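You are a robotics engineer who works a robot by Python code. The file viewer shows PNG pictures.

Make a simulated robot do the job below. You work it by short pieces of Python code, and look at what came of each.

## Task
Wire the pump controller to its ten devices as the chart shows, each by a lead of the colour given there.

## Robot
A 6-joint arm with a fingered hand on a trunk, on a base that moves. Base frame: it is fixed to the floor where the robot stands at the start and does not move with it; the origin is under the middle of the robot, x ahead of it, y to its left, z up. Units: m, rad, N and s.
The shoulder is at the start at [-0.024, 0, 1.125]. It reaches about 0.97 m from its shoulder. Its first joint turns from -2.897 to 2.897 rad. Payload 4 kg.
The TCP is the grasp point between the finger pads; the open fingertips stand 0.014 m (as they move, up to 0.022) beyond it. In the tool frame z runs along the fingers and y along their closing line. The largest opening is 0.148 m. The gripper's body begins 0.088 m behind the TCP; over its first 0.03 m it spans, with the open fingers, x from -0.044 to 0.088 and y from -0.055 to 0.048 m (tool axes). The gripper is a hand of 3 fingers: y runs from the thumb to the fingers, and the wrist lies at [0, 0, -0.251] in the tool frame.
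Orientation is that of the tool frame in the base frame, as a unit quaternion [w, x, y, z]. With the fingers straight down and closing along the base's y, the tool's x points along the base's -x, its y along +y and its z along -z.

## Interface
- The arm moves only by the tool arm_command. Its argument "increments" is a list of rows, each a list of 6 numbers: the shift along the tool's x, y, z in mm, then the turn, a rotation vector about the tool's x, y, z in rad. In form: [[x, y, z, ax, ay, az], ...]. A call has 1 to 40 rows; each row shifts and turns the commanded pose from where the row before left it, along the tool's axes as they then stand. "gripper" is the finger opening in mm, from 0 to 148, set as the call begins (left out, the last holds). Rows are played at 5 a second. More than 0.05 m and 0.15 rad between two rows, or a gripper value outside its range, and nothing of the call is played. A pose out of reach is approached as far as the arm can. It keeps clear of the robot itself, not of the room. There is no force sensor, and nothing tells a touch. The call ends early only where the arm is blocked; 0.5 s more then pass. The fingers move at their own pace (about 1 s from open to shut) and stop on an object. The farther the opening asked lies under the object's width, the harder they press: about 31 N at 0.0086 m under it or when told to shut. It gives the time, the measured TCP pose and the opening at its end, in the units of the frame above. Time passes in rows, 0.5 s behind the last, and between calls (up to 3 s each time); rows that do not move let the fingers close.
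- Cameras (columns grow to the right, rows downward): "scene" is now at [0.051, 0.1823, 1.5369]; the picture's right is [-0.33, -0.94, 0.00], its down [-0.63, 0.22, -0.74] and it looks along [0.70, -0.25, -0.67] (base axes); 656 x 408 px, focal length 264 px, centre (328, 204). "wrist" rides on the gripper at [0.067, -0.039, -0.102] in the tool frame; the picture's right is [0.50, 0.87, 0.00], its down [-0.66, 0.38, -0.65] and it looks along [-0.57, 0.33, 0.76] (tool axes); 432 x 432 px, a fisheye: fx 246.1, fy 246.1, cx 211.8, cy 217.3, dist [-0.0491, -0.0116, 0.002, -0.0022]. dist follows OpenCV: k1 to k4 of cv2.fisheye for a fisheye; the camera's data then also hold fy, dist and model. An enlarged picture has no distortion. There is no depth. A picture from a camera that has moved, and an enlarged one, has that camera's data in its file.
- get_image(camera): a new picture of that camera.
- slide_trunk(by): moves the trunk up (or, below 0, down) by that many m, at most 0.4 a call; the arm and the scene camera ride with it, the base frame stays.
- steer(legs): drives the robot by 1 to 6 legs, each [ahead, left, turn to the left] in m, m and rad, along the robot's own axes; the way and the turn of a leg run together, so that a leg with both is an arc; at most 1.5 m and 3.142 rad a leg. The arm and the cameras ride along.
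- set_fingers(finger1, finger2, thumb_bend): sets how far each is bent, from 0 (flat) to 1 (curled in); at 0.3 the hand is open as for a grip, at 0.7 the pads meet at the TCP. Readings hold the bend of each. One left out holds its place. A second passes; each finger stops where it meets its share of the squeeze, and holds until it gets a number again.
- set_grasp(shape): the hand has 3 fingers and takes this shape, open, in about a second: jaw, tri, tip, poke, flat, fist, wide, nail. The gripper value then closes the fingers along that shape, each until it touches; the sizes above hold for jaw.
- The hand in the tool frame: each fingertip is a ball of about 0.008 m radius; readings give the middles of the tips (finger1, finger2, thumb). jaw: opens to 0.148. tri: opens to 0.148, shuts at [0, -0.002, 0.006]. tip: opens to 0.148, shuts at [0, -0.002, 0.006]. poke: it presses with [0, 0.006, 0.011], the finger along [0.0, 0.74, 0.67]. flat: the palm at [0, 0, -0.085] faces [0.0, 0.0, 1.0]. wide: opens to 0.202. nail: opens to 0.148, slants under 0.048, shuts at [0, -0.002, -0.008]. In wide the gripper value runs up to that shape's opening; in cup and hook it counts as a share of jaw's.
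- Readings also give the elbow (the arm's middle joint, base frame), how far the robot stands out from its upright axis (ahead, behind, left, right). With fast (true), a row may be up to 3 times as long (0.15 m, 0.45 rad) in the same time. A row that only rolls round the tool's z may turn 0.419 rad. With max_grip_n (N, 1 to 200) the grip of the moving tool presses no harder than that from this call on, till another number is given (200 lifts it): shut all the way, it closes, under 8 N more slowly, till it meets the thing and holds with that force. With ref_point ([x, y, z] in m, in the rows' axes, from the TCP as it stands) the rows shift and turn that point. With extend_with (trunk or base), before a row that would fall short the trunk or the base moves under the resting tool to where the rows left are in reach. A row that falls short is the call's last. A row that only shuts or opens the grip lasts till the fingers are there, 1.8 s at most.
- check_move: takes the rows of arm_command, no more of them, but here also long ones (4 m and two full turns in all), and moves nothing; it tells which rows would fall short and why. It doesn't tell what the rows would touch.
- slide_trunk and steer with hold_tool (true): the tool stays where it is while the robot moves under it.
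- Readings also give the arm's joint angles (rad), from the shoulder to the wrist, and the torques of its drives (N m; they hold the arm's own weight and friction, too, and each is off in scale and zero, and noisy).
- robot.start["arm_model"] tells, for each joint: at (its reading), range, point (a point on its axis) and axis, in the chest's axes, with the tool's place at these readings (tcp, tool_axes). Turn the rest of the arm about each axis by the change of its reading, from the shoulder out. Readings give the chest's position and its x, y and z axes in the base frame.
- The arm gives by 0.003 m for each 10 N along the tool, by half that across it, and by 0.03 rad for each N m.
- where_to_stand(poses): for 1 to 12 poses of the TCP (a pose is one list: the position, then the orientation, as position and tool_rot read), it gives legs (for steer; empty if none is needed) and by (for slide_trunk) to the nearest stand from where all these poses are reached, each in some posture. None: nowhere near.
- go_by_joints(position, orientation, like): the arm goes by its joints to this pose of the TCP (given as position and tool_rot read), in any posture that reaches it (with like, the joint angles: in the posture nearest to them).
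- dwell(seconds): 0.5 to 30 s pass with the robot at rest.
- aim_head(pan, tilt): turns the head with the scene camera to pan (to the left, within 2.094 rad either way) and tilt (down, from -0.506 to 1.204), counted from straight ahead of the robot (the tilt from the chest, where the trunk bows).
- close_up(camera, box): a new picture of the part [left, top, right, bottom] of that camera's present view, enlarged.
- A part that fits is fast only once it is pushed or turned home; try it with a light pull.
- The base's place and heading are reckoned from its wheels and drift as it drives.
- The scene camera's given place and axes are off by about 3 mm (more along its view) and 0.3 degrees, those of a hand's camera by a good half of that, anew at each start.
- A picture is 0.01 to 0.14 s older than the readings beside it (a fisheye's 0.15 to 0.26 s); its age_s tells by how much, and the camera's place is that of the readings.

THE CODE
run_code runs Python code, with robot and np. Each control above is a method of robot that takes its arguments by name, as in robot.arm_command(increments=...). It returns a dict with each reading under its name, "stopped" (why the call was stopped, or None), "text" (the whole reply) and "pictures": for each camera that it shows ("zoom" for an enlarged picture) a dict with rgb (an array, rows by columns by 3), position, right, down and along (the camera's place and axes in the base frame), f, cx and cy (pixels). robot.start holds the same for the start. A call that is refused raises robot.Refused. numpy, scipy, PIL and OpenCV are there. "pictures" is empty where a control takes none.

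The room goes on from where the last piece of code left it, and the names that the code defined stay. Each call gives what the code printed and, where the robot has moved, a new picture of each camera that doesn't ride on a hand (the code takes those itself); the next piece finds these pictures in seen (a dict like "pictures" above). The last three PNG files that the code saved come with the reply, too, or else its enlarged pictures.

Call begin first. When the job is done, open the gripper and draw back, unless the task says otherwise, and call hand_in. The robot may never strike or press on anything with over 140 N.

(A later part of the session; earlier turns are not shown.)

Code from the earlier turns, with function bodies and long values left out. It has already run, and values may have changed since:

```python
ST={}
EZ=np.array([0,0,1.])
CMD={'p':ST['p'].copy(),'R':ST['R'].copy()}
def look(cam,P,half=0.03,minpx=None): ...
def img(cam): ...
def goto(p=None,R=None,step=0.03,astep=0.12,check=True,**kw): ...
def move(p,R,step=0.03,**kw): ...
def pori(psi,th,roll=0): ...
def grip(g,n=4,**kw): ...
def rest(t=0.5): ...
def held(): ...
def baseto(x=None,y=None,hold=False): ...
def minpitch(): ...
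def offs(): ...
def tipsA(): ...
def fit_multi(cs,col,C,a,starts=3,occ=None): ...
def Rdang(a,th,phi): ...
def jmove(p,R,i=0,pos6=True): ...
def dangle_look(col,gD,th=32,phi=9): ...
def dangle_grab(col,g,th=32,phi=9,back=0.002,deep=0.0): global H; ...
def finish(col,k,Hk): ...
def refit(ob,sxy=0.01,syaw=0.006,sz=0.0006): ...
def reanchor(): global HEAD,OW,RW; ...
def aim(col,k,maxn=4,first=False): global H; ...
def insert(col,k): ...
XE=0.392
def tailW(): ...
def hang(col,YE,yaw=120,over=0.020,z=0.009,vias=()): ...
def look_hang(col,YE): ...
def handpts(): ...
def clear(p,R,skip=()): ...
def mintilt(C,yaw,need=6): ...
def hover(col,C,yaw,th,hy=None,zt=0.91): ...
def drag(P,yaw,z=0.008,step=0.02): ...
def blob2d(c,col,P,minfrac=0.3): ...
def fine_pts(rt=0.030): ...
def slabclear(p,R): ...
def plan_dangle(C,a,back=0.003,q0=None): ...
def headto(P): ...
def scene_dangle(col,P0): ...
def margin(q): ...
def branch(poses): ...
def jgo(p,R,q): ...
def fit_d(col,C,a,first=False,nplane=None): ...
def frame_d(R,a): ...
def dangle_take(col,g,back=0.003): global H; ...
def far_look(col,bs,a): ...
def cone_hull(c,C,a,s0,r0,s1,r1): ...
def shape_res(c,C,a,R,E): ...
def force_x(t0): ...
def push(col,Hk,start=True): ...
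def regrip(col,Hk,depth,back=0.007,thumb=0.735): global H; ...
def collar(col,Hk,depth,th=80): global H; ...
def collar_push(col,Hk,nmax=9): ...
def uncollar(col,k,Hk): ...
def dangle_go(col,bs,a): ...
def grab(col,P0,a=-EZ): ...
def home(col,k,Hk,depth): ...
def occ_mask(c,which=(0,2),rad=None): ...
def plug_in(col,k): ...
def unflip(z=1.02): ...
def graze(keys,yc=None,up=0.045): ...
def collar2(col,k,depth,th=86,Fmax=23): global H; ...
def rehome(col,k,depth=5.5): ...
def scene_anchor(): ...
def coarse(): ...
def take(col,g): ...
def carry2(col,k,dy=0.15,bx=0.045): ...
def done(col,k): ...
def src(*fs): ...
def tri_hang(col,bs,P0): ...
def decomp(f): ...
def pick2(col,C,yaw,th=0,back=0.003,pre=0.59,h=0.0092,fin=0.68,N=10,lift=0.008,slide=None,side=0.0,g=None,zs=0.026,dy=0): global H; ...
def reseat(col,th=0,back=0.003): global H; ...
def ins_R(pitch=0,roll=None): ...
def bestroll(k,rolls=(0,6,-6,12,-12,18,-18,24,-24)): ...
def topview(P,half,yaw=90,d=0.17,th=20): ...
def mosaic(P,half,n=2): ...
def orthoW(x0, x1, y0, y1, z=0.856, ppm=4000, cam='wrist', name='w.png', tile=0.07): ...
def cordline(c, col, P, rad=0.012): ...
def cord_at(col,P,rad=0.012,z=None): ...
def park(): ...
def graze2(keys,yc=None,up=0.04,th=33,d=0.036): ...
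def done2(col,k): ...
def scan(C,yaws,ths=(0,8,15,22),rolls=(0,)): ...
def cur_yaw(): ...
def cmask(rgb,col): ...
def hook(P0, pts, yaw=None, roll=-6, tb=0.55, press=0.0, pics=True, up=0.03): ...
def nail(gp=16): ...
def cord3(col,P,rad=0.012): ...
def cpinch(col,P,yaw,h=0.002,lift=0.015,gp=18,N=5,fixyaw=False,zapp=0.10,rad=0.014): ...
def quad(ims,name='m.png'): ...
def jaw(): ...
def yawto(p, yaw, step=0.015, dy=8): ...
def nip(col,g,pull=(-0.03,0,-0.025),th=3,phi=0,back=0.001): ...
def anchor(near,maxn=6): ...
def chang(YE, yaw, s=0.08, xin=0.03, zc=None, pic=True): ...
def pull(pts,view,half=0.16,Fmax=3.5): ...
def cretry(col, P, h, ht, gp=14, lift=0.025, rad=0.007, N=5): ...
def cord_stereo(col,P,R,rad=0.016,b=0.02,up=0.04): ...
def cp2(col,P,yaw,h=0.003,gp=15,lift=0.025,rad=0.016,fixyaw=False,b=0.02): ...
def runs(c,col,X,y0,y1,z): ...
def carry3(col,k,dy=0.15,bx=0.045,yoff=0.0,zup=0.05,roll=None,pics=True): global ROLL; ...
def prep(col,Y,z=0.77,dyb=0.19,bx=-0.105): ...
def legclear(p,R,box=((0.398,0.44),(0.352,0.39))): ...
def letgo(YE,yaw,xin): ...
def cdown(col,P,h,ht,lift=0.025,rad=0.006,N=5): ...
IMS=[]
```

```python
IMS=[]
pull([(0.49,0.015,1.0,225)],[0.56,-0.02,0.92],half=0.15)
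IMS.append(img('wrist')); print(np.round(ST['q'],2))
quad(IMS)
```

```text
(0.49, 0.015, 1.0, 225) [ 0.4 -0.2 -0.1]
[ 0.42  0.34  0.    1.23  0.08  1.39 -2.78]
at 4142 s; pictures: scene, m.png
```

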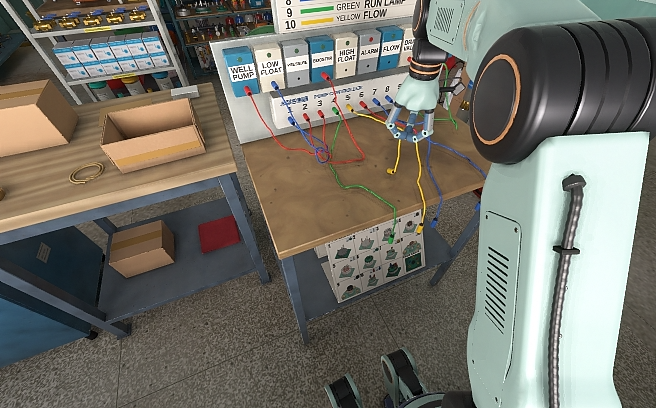

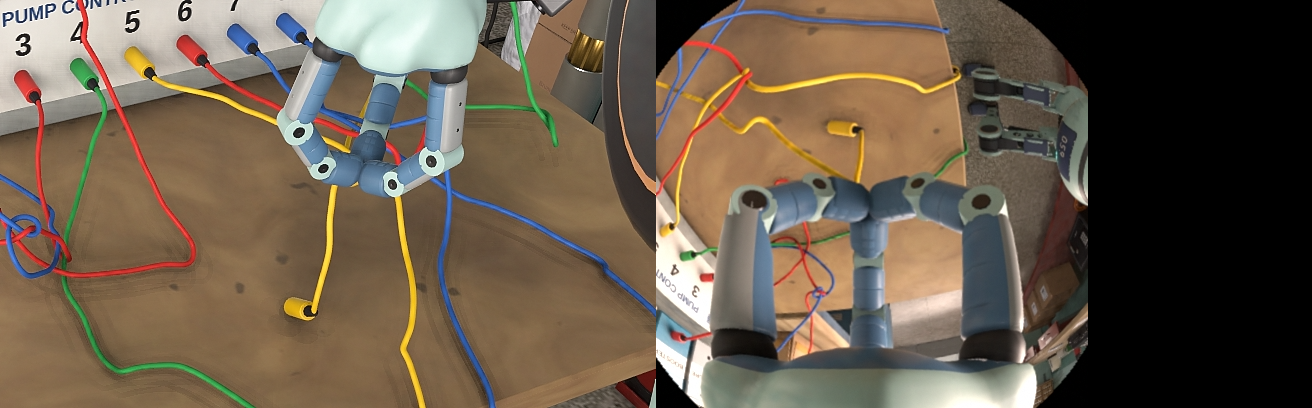

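```python
IMS=[]
ok=pull([(0.48,0.02,1.02,200),(0.452,0.025,1.02,200),(0.455,0.025,0.985,200),(0.50,0.0,0.93,200),(0.545,-0.02,0.868,200)],[0.54,-0.02,0.9],half=0.17,Fmax=3.2)
quad(IMS[-4:])
```

```text
(0.48, 0.02, 1.02, 200) [-0.3  0.1 -0. ]
(0.452, 0.025, 1.02, 200) [-1.2  0.6 -0.7]
(0.455, 0.025, 0.985, 200) [ 1.1 -0.3 -0.9]
(0.5, 0.0, 0.93, 200) [ 0.5 -0.7  1.1]
(0.545, -0.02, 0.868, 200) [-0.2 -0.   1.6]
at 4153 s; pictures: scene, m.png
```

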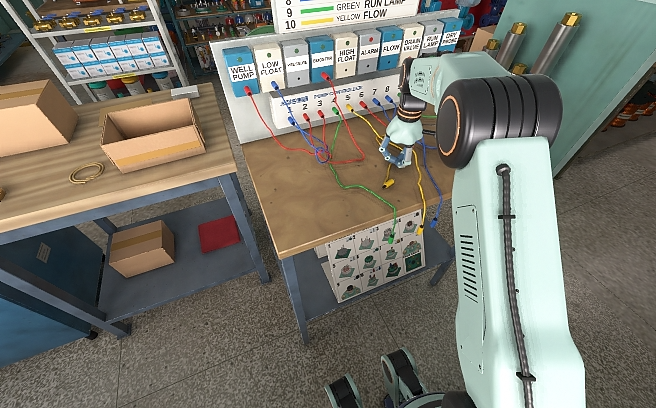

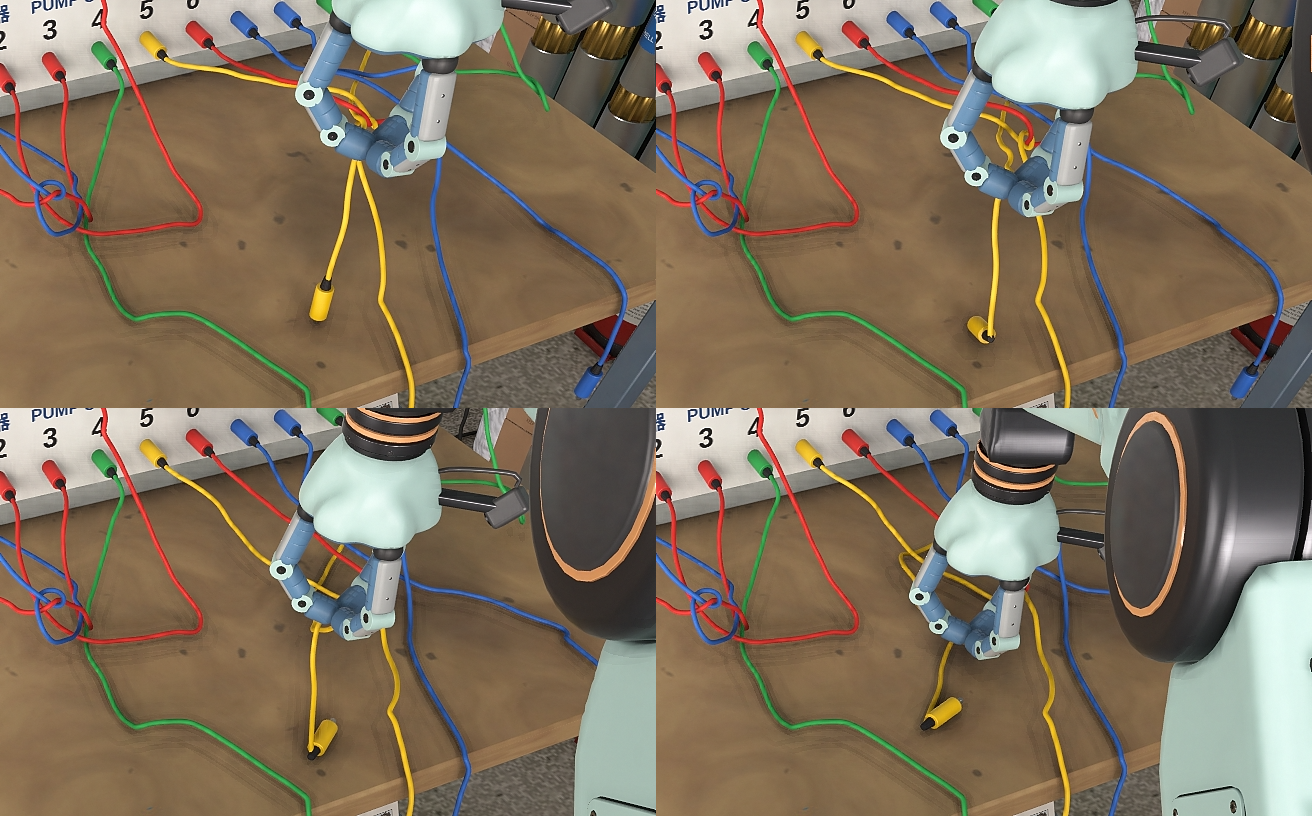

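```python
IMS=[]
grip(28); goto(CMD['p']+[0,0,0.016],step=0.008); grip(60); goto(CMD['p']+[0,0,0.04],step=0.008); rest(); IMS.append(img('wrist')); goto(CMD['p']+[0,0,0.07]); yawto([0.52,-0.04,1.0],10); grip(120); move([0.52,-0.05,1.0],pori(10,10)); rest()
o=orthoW(0.39,0.72,-0.20,0.12,ppm=3000); IMS.append(look('scene',[0.56,-0.04,0.88],0.15)); quad(IMS)
```

```text
at 4168 s; pictures: scene, w.png, m.png
```

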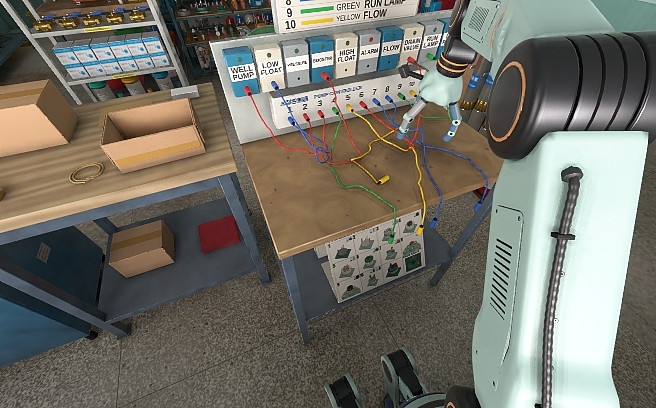

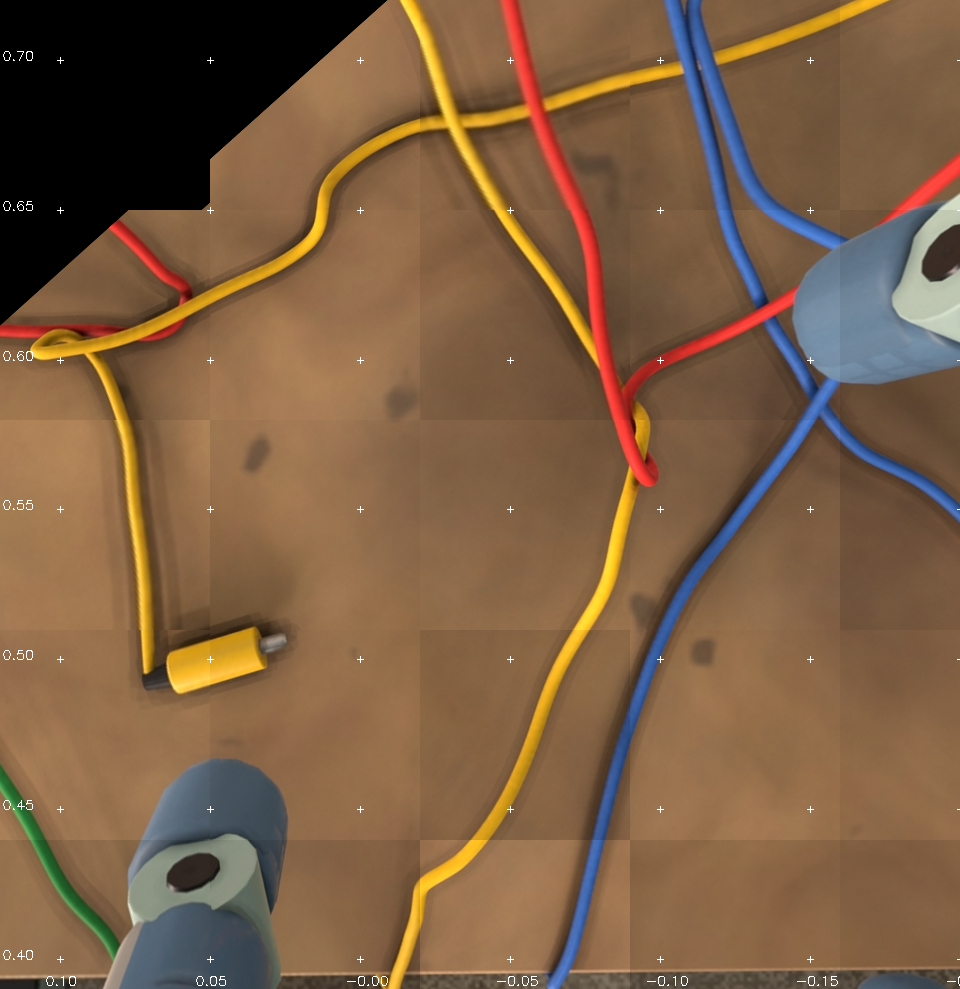

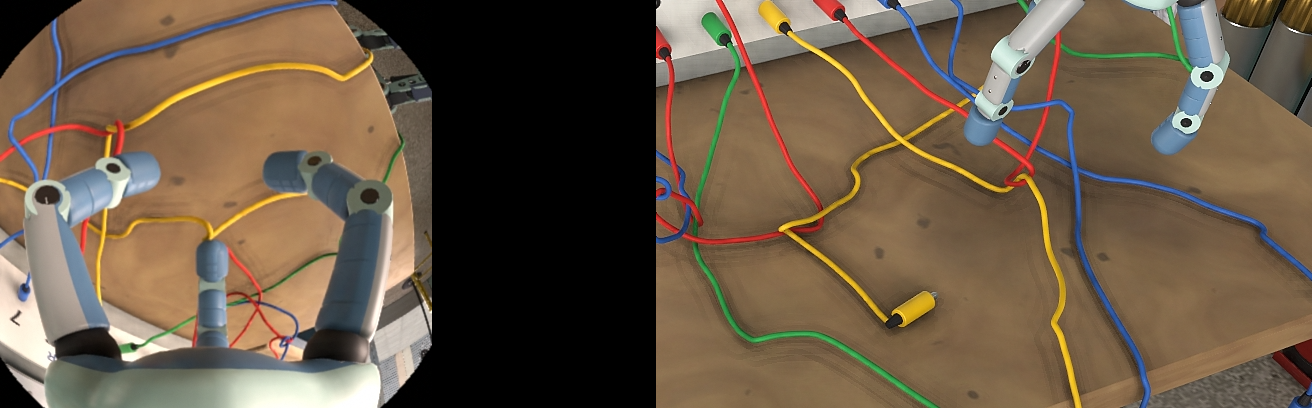

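```python
IMS=[]; GDARK=False; ROLL=0
bs=prep('yellow',0.0,z=0.76)
g=dangle_go('yellow',bs,-EZ); print(g['C'],g['a'],g.get('ok')); th,phi,cl,R,p=plan_dangle(g['C'],g['a']); print(th,phi,cl)
if g.get('ok') and cl>1.5:
    r=take('yellow',g); print(held(),offs())
quad(IMS[-4:])
```

```text
[-0.1041  0.1916] [ 0.367  -0.0075  0.754 ] [ 0.4192 -0.0798  0.9999]
 plan 37 0 25.9 margin 0.12 [ 0.6   0.25  0.    2.45 -0.8  -0.79 -1.23]
 tri [ 0.3623 -0.0038  0.7631] miss 1.7 [ 0.04 -0.   -1.  ]
 fit True [ 0.3586 -0.0046  0.7662] [-0.01  0.   -1.  ] 158/171 standoff 33.4
[ 0.3586 -0.0046  0.7662] [-0.0111  0.0029 -0.9999] True
37 0 28.977484106810472
 plan 37 0 29.0
 fit True [ 0.3589 -0.0042  0.7652] [-0.02  0.   -1.  ] 115/129 standoff 33.1
 in True th_rel 37.7 beta 1.3 th(-2.6 -15.9 0.4) f2(-7.3 15.2 -4.1) f1(3.6 14.7 4.4) [-2.1 -1.3 -0.4]
 closed True th_rel 30.4 beta 4.9 th(-3.3 -11.8 -1.2) f2(-10.0 12.1 -1.2) f1(2.8 11.2 4.6)
True [ 4.5667 -1.2176 -1.1503]
at 4196 s; pictures: scene, m.png
```

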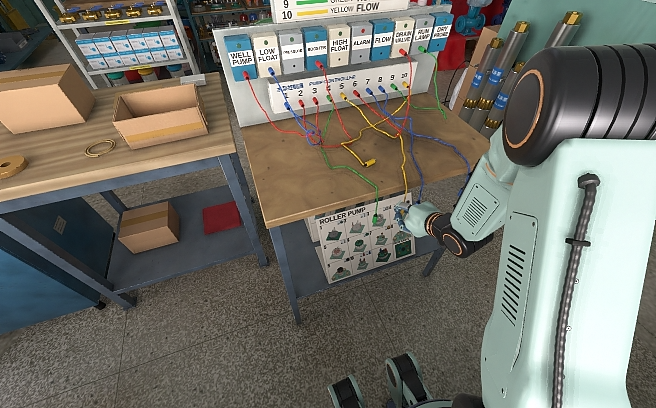

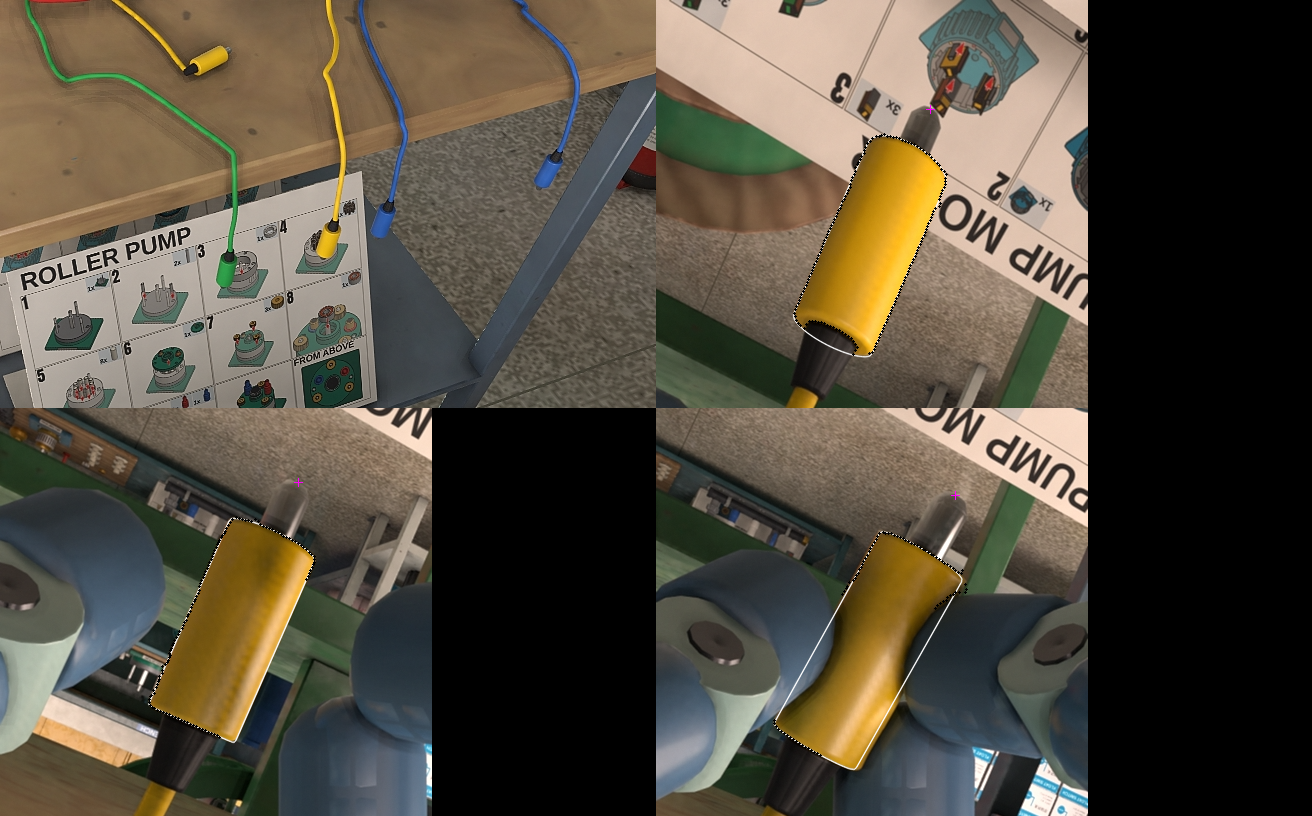

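```python
IMS=[]
carry3('yellow','PRESSURE'); print(minpitch(),offs()); quad(IMS)
```

```text
carry True th_rel 30.6 beta 5.0 th(-3.4 -12.0 -0.5) f2(-10.1 11.9 -0.6) f1(3.7 10.9 6.1)
coarse drift [-3.4 10.3]
carry True th_rel 30.3 beta 4.7 th(-3.4 -12.1 -0.5) f2(-10.2 11.9 -0.6) f1(3.7 10.9 6.0) [0.048  0.3381]
0 [0.32 0.35 0.   1.2  0.39 0.79 1.02] (np.float64(6.2), 'panel')
7.923755412412657 [ 6.0067 -0.5958 -0.5356]
at 4221 s; pictures: scene, m.png
```

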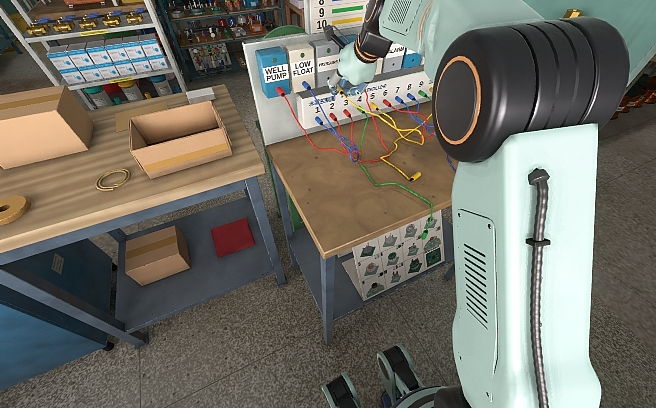

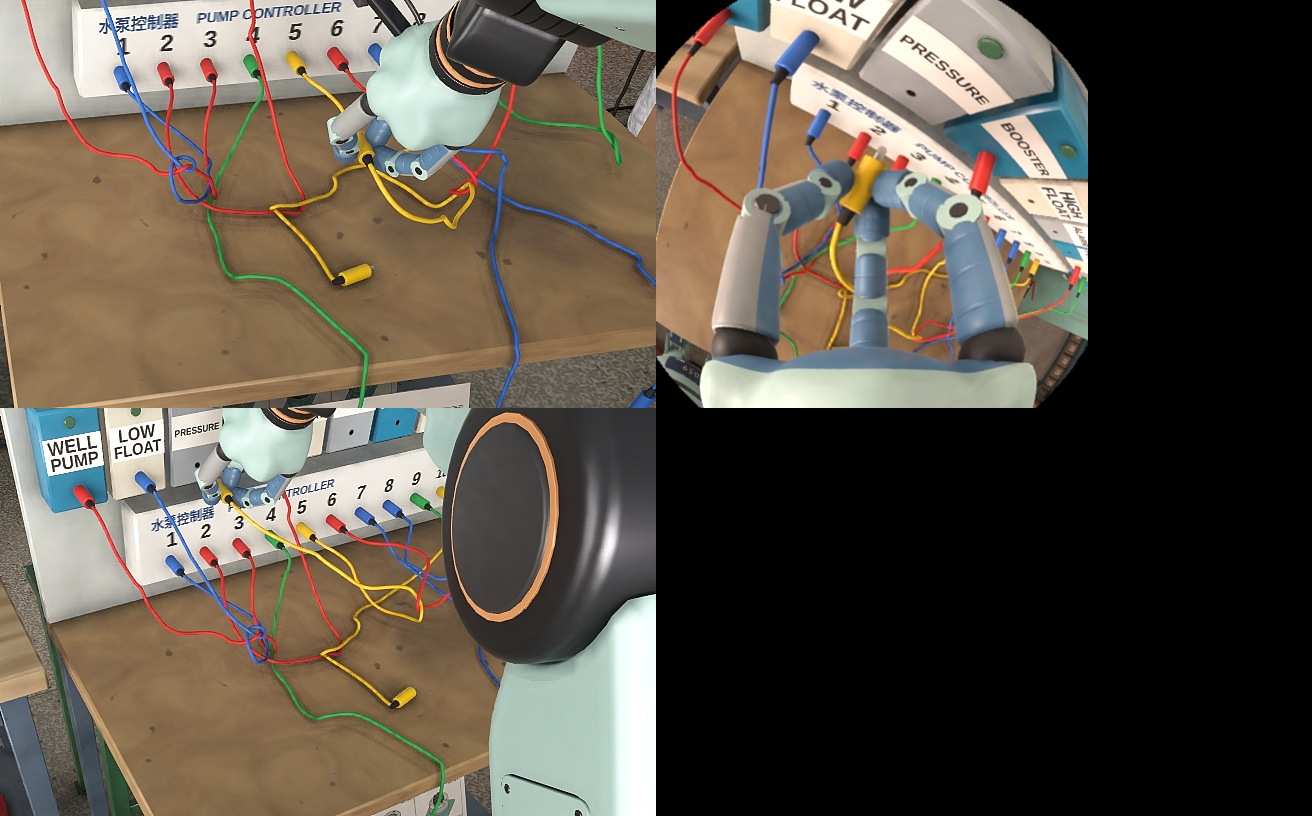

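```python
IMS=[]
ok,Hk=plug_in('yellow','PRESSURE'); print(ok); ROLL=0
if ok: done2('yellow','PRESSURE')
quad(IMS[-4:])
```

```text
aim True 101/112 ['PRESSURE'] [ 0.6 -0.3 -0.3 -0. ] res 0.0 tip [-40.9  -0.3  -0.7] ang [0.4 6.9] th 31.3
aim True 92/112 ['PRESSURE'] [-0.1  0.1 -0.   0. ] res 0.0 tip [-9.4  1.   0.3] ang [0.  7.7] th 30.7
  push True tip [ 0.8 -1.2  0.5] ang [0.4 9.3] F -0.2 ex -1.5 slip -0.0 gap 20.4
  push True tip [ 2.9 -0.7  0.3] ang [0.4 8.9] F 1.9 ex -1.7 slip 0.2 gap 18.2
  push True tip [ 2.4 -1.1  1.6] ang [0.9 9.6] F 5.3 ex -4.1 slip 0.7 gap 18.9
  push True tip [ 3.8 -0.7  1.3] ang [0.8 9.8] F 8.5 ex -5.0 slip 1.0 gap 17.3
  push True tip [ 5.1 -0.1  1.2] ang [0.6 7.6] F 4.0 ex -2.4 slip 4.9 gap 12.2
  push True tip [ 5.4 -0.5  1.5] ang [0.8 6.8] F 6.8 ex -4.1 slip 5.3 gap 11.8
  push True tip [7.3 0.3 1.5] ang [0.9 6.8] F 9.3 ex -3.8 slip 6.2 gap 9.6
('in', np.float64(7.297467468198294))
 loose True [ 3.2 -0.4  0.5] [2.5 6.6]
  0N/40.2 -0N/39.2 5N/38.7 11N/38.2 13N/36.3 11N/34.0 15N/33.0 wig 12N/32.5 18N/32.6 21N/32.0 4N/19.2
final True 141 [ 8.3 -0.2  1.3] [1.   0.02 0.06]
True
0.036 (np.float64(13.7), 'panel')
at 4259 s; pictures: scene, m.png
```

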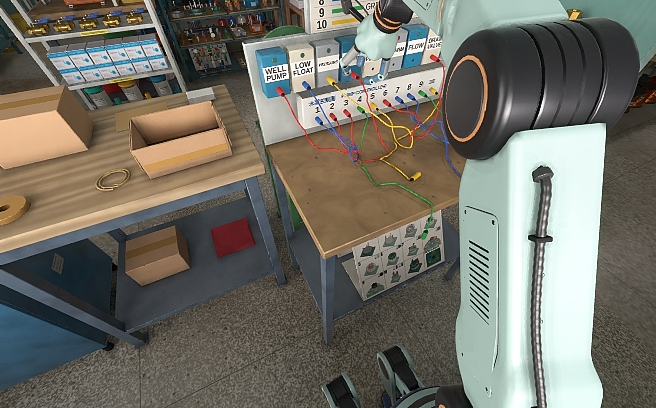

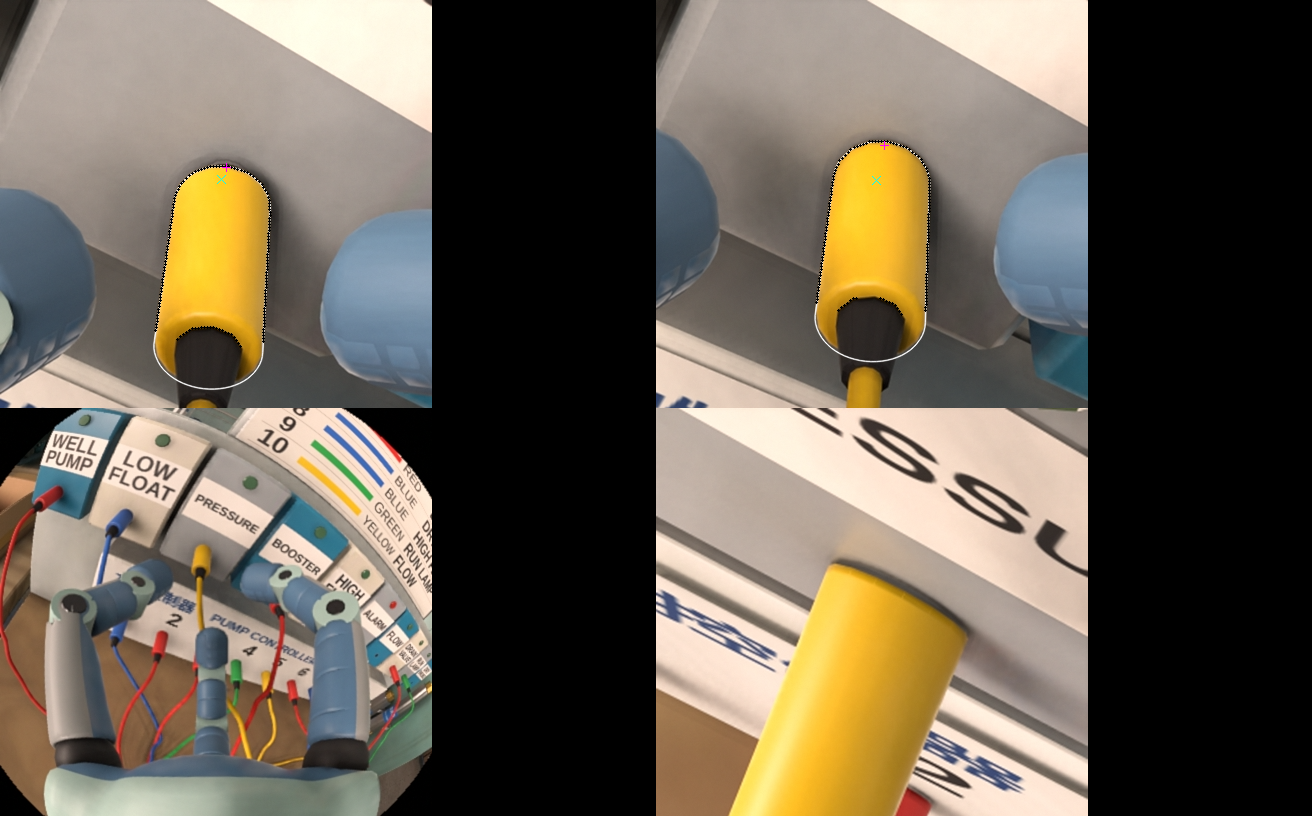

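```python
IMS=[]
goto([0.56,0.12,1.10]); baseto(0.0,0.17,hold=True); nail(120); move([0.51,-0.01,1.01],pori(10,10)); rest(); headto([0.58,0.0])
o=orthoW(0.39,0.72,-0.18,0.14,ppm=3000); IMS.append(look('scene',[0.6,-0.0,0.9],0.17)); quad(IMS)
```

```text
at 4271 s; pictures: scene, w.png, m.png
```

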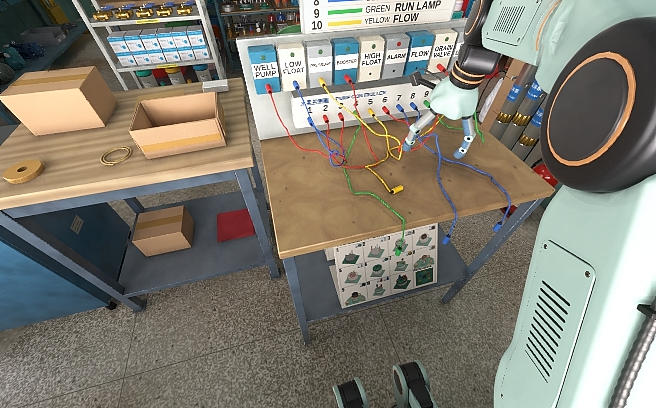

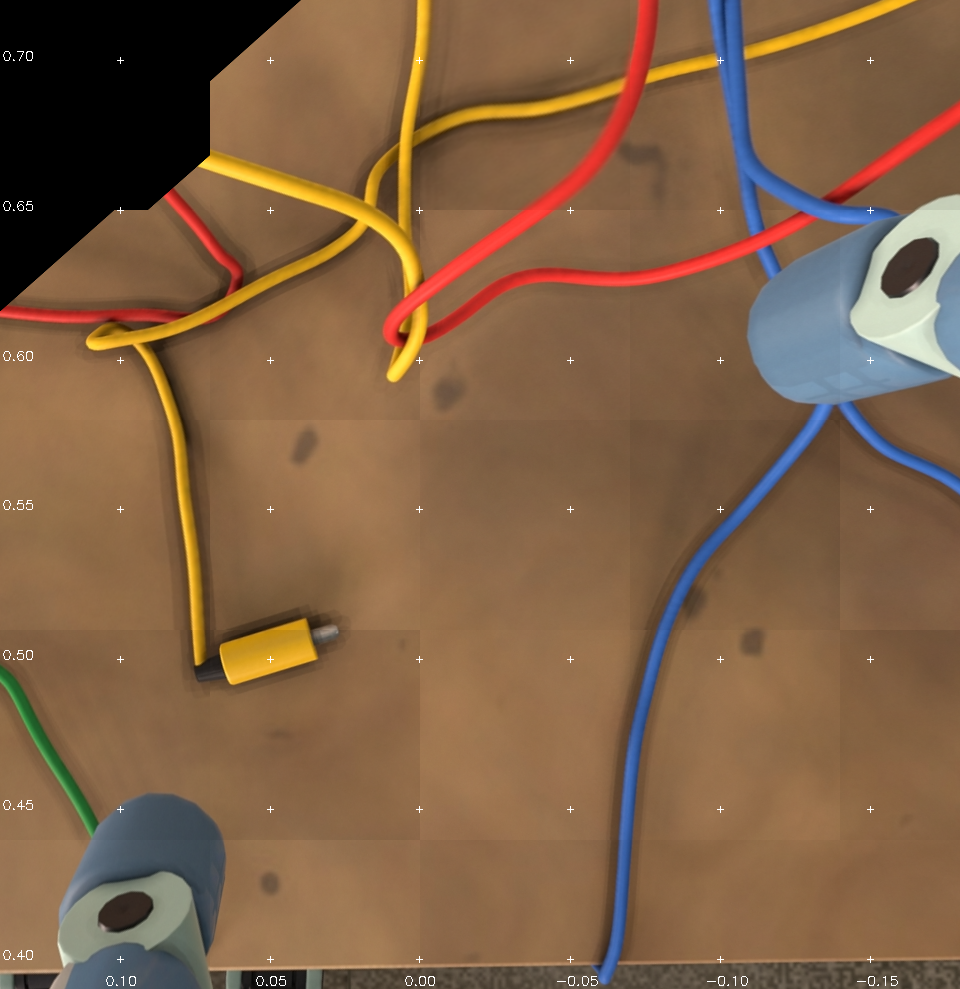

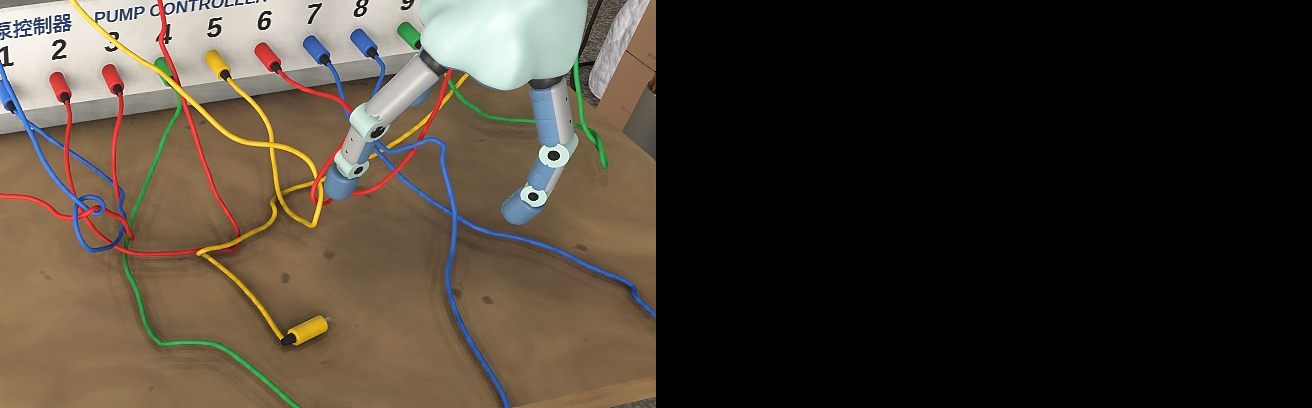

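```python
IMS=[]
ok=cp2('yellow',[0.558,0.079],5,h=0.003,rad=0.012); print(ok); quad(IMS[-4:])
```

```text
stereo [0.5591 0.0792 0.8553] h 6.0 yaw 8 dia 4.45 4.08
 cord [0.5591 0.0786 0.8553] yaw 9 dia 3.85
 down [-0.1 -0.4 -0.7] [8.6 9.3 8.5]
 shut [8.5 9.  8.8]
True
at 4288 s; pictures: scene, m.png
```

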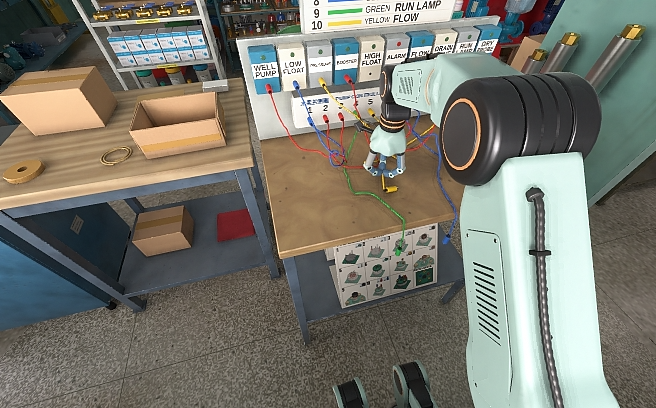

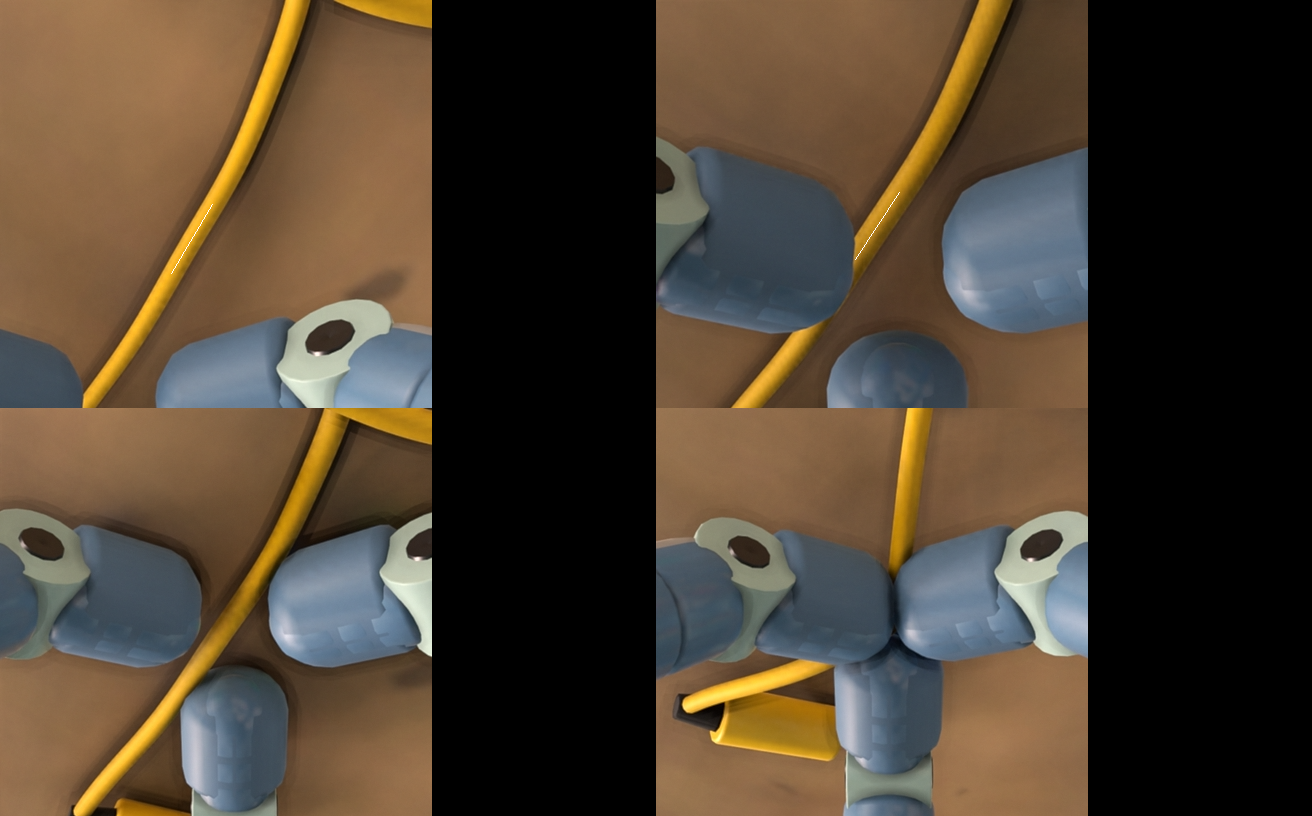

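```python
IMS=[]
ok=pull([(0.52,0.05,0.925,0),(0.47,0.02,0.96,-10)],[0.56,-0.04,0.9],half=0.2,Fmax=3.2)
baseto(-0.03,0.2,hold=True); headto([0.52,-0.03])
if ok: ok=pull([(0.425,0.005,0.965,-10),(0.392,0.005,0.955,-10)],[0.54,-0.04,0.9],half=0.2,Fmax=3.2)
quad(IMS[-4:])
```

```text
(0.52, 0.05, 0.925, 0) [ 0.  -0.1 -0.6]
(0.47, 0.02, 0.96, -10) [ 0.4 -0.3 -1.1]
(0.425, 0.005, 0.965, -10) [ 0.1 -0.2 -1.2]
(0.392, 0.005, 0.955, -10) [-0.   0.1 -1.3]
at 4299 s; pictures: scene, m.png
```

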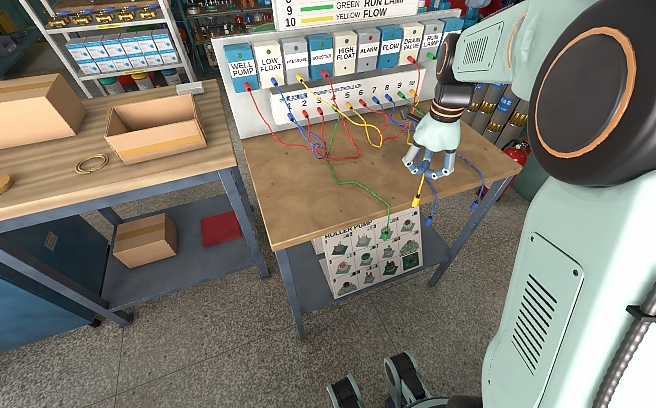

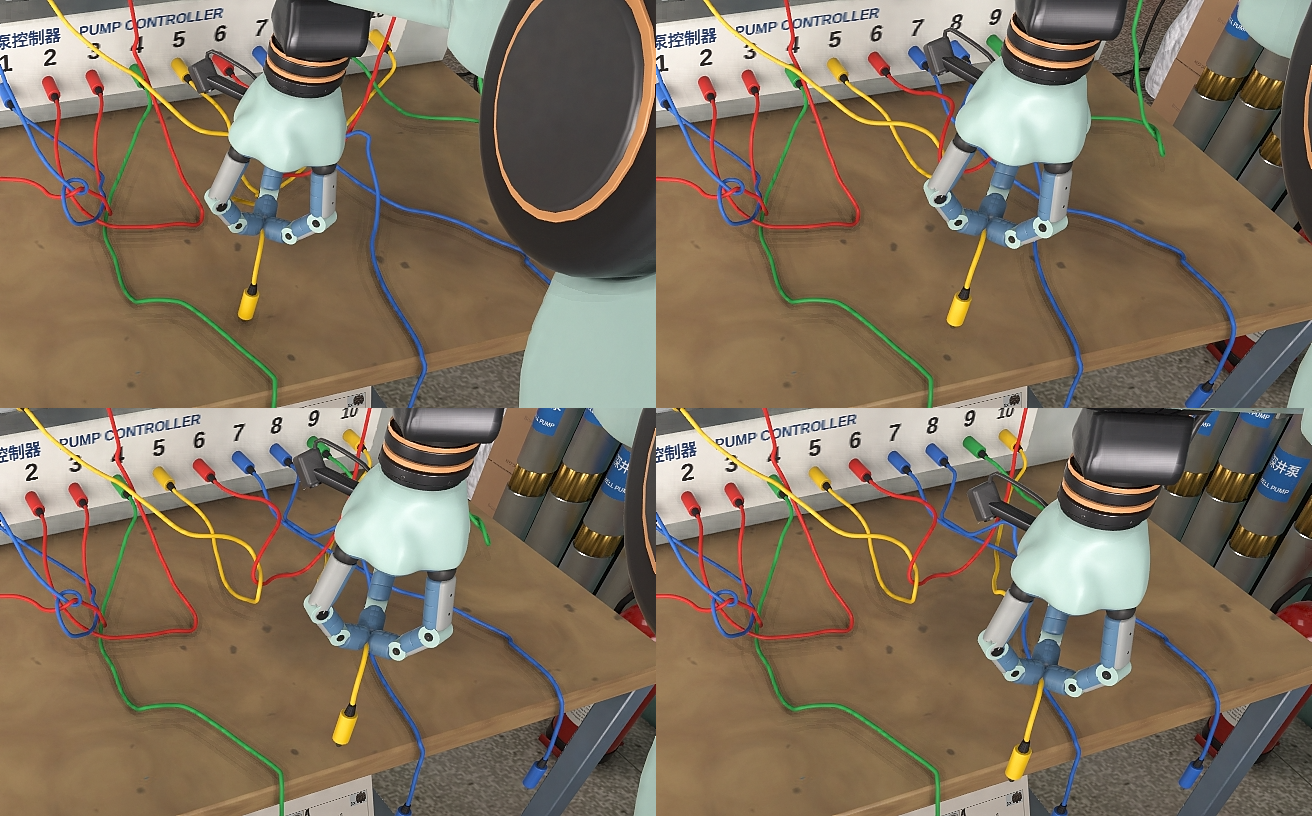

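```python
IMS=[]
ok=pull([(0.378,0.003,0.95,-10),(0.38,0.003,0.89,-10)],[0.48,-0.02,0.88],half=0.18,Fmax=3.2)
if ok: letgo(0.003,-10,0.008)
IMS.append(look('scene',[0.52,-0.05,0.87],0.22))
quad(IMS[-4:])
```

```text
(0.378, 0.003, 0.95, -10) [-0.1 -0.1 -0.5]
(0.38, 0.003, 0.89, -10) [-0.1 -0.  -0.7]
at 4312 s; pictures: scene, m.png
```

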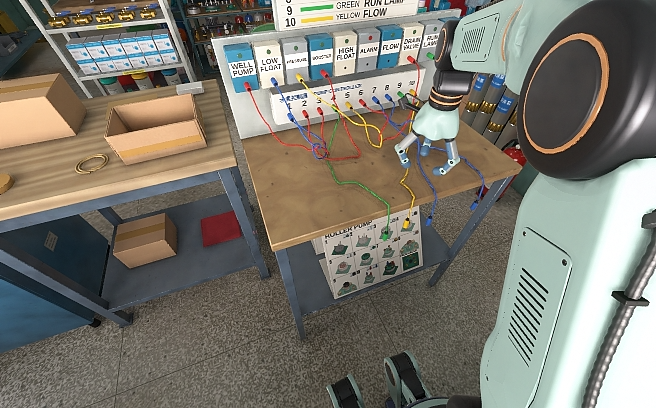

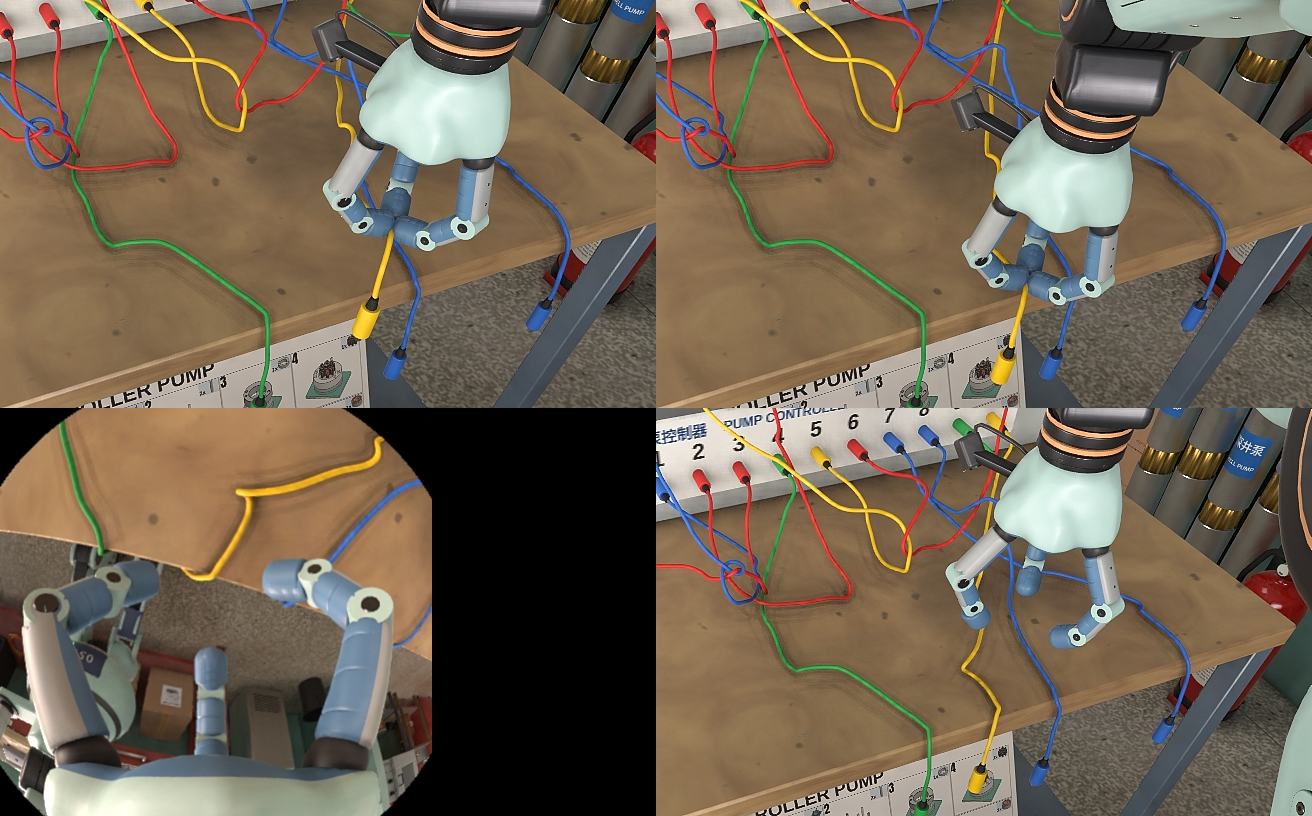

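```python
IMS=[]; GDARK=False; ROLL=0
goto([0.45,-0.02,0.99])
bs=prep('yellow',0.005,z=0.77)
bs['P']=bs['o']+bs['d']*((XE-0.015)-bs['o'][0])/bs['d'][0]
g=dangle_go('yellow',bs,-EZ); print(g['C'],g['a'],g.get('ok')); th,phi,cl,R,p=plan_dangle(g['C'],g['a']); print(th,phi,cl)
if g.get('ok') and cl>1.5:
    r=take('yellow',g); print(held(),offs())
quad(IMS[-4:])
```

```text
[-0.1077  0.1954] [0.367  0.0299 0.7894] [ 0.4502 -0.0179  0.9899]
 plan 37 0 9.8 margin 0.11 [ 0.53  0.18  0.    2.45 -0.76 -0.72 -1.19]
 tri [0.3738 0.0233 0.7823] miss 2.2 [ 0.02  0.   -1.  ]
 fit True [0.3708 0.0227 0.7853] [-0.  0. -1.] 159/167 standoff 21.2
[0.3708 0.0227 0.7853] [-0.0042  0.0012 -1.    ] True
37 0 11.306262591864638
 plan 37 0 11.3
 fit True [0.3704 0.0226 0.7847] [ 0.01 -0.   -1.  ] 109/124 standoff 21.6
 in True th_rel 35.3 beta -0.7 th(-2.6 -16.6 2.3) f2(-8.2 14.2 -2.3) f1(3.6 14.8 7.0) [-1.9 -1.  -2.9]
 closed True th_rel 40.9 beta 3.0 th(-2.9 -12.6 -1.6) f2(-8.9 12.2 -4.0) f1(1.9 11.2 4.6)
True [ 4.625  -3.9621 -1.6229]
at 4342 s; pictures: scene, m.png
```

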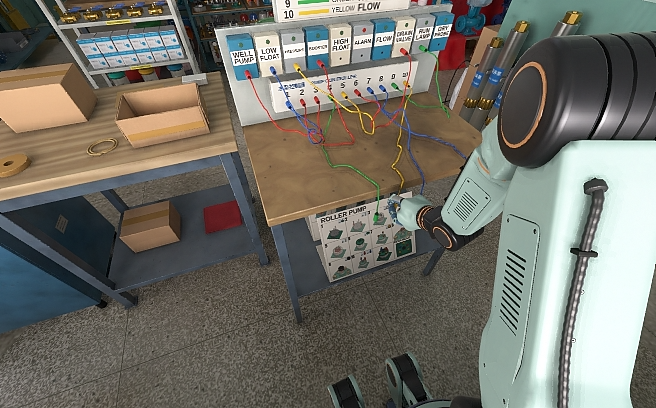

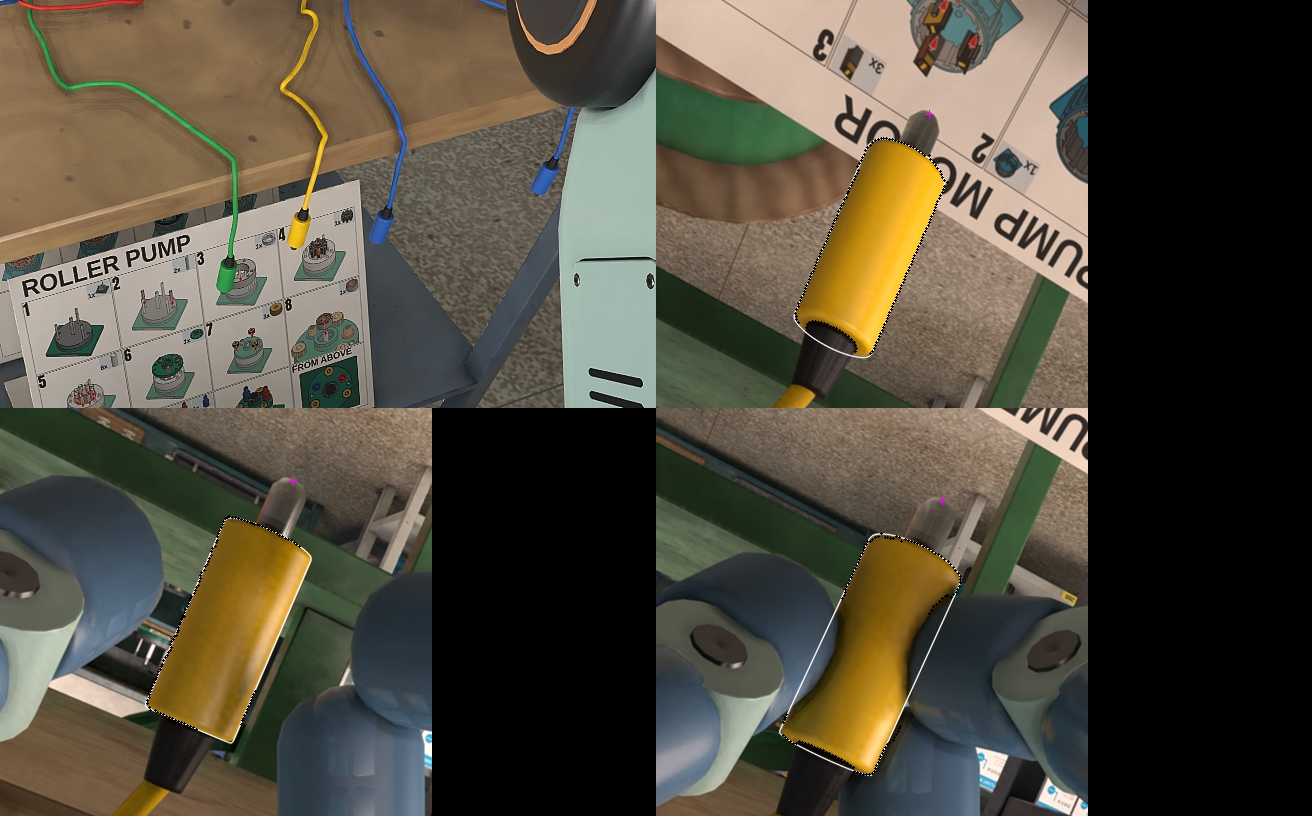

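```python
IMS=[]
carry3('yellow','FLOW'); print(minpitch(),offs()); quad(IMS)
```

```text
carry True th_rel 42.4 beta 2.9 th(-3.1 -12.7 -1.1) f2(-9.9 11.3 -3.8) f1(1.5 11.0 5.3)
coarse drift [1.7 2.2]
carry True th_rel 43.4 beta 2.8 th(-3.1 -12.8 -1.0) f2(-10.0 11.2 -3.9) f1(1.3 11.0 5.4) [0.0417 0.0524]
0 [0.35 0.3  0.   1.32 0.52 0.65 0.92] (np.float64(10.0), 'panel')
0.5 [ 5.3701 -3.8612 -1.0365]
at 4366 s; pictures: scene, m.png
```

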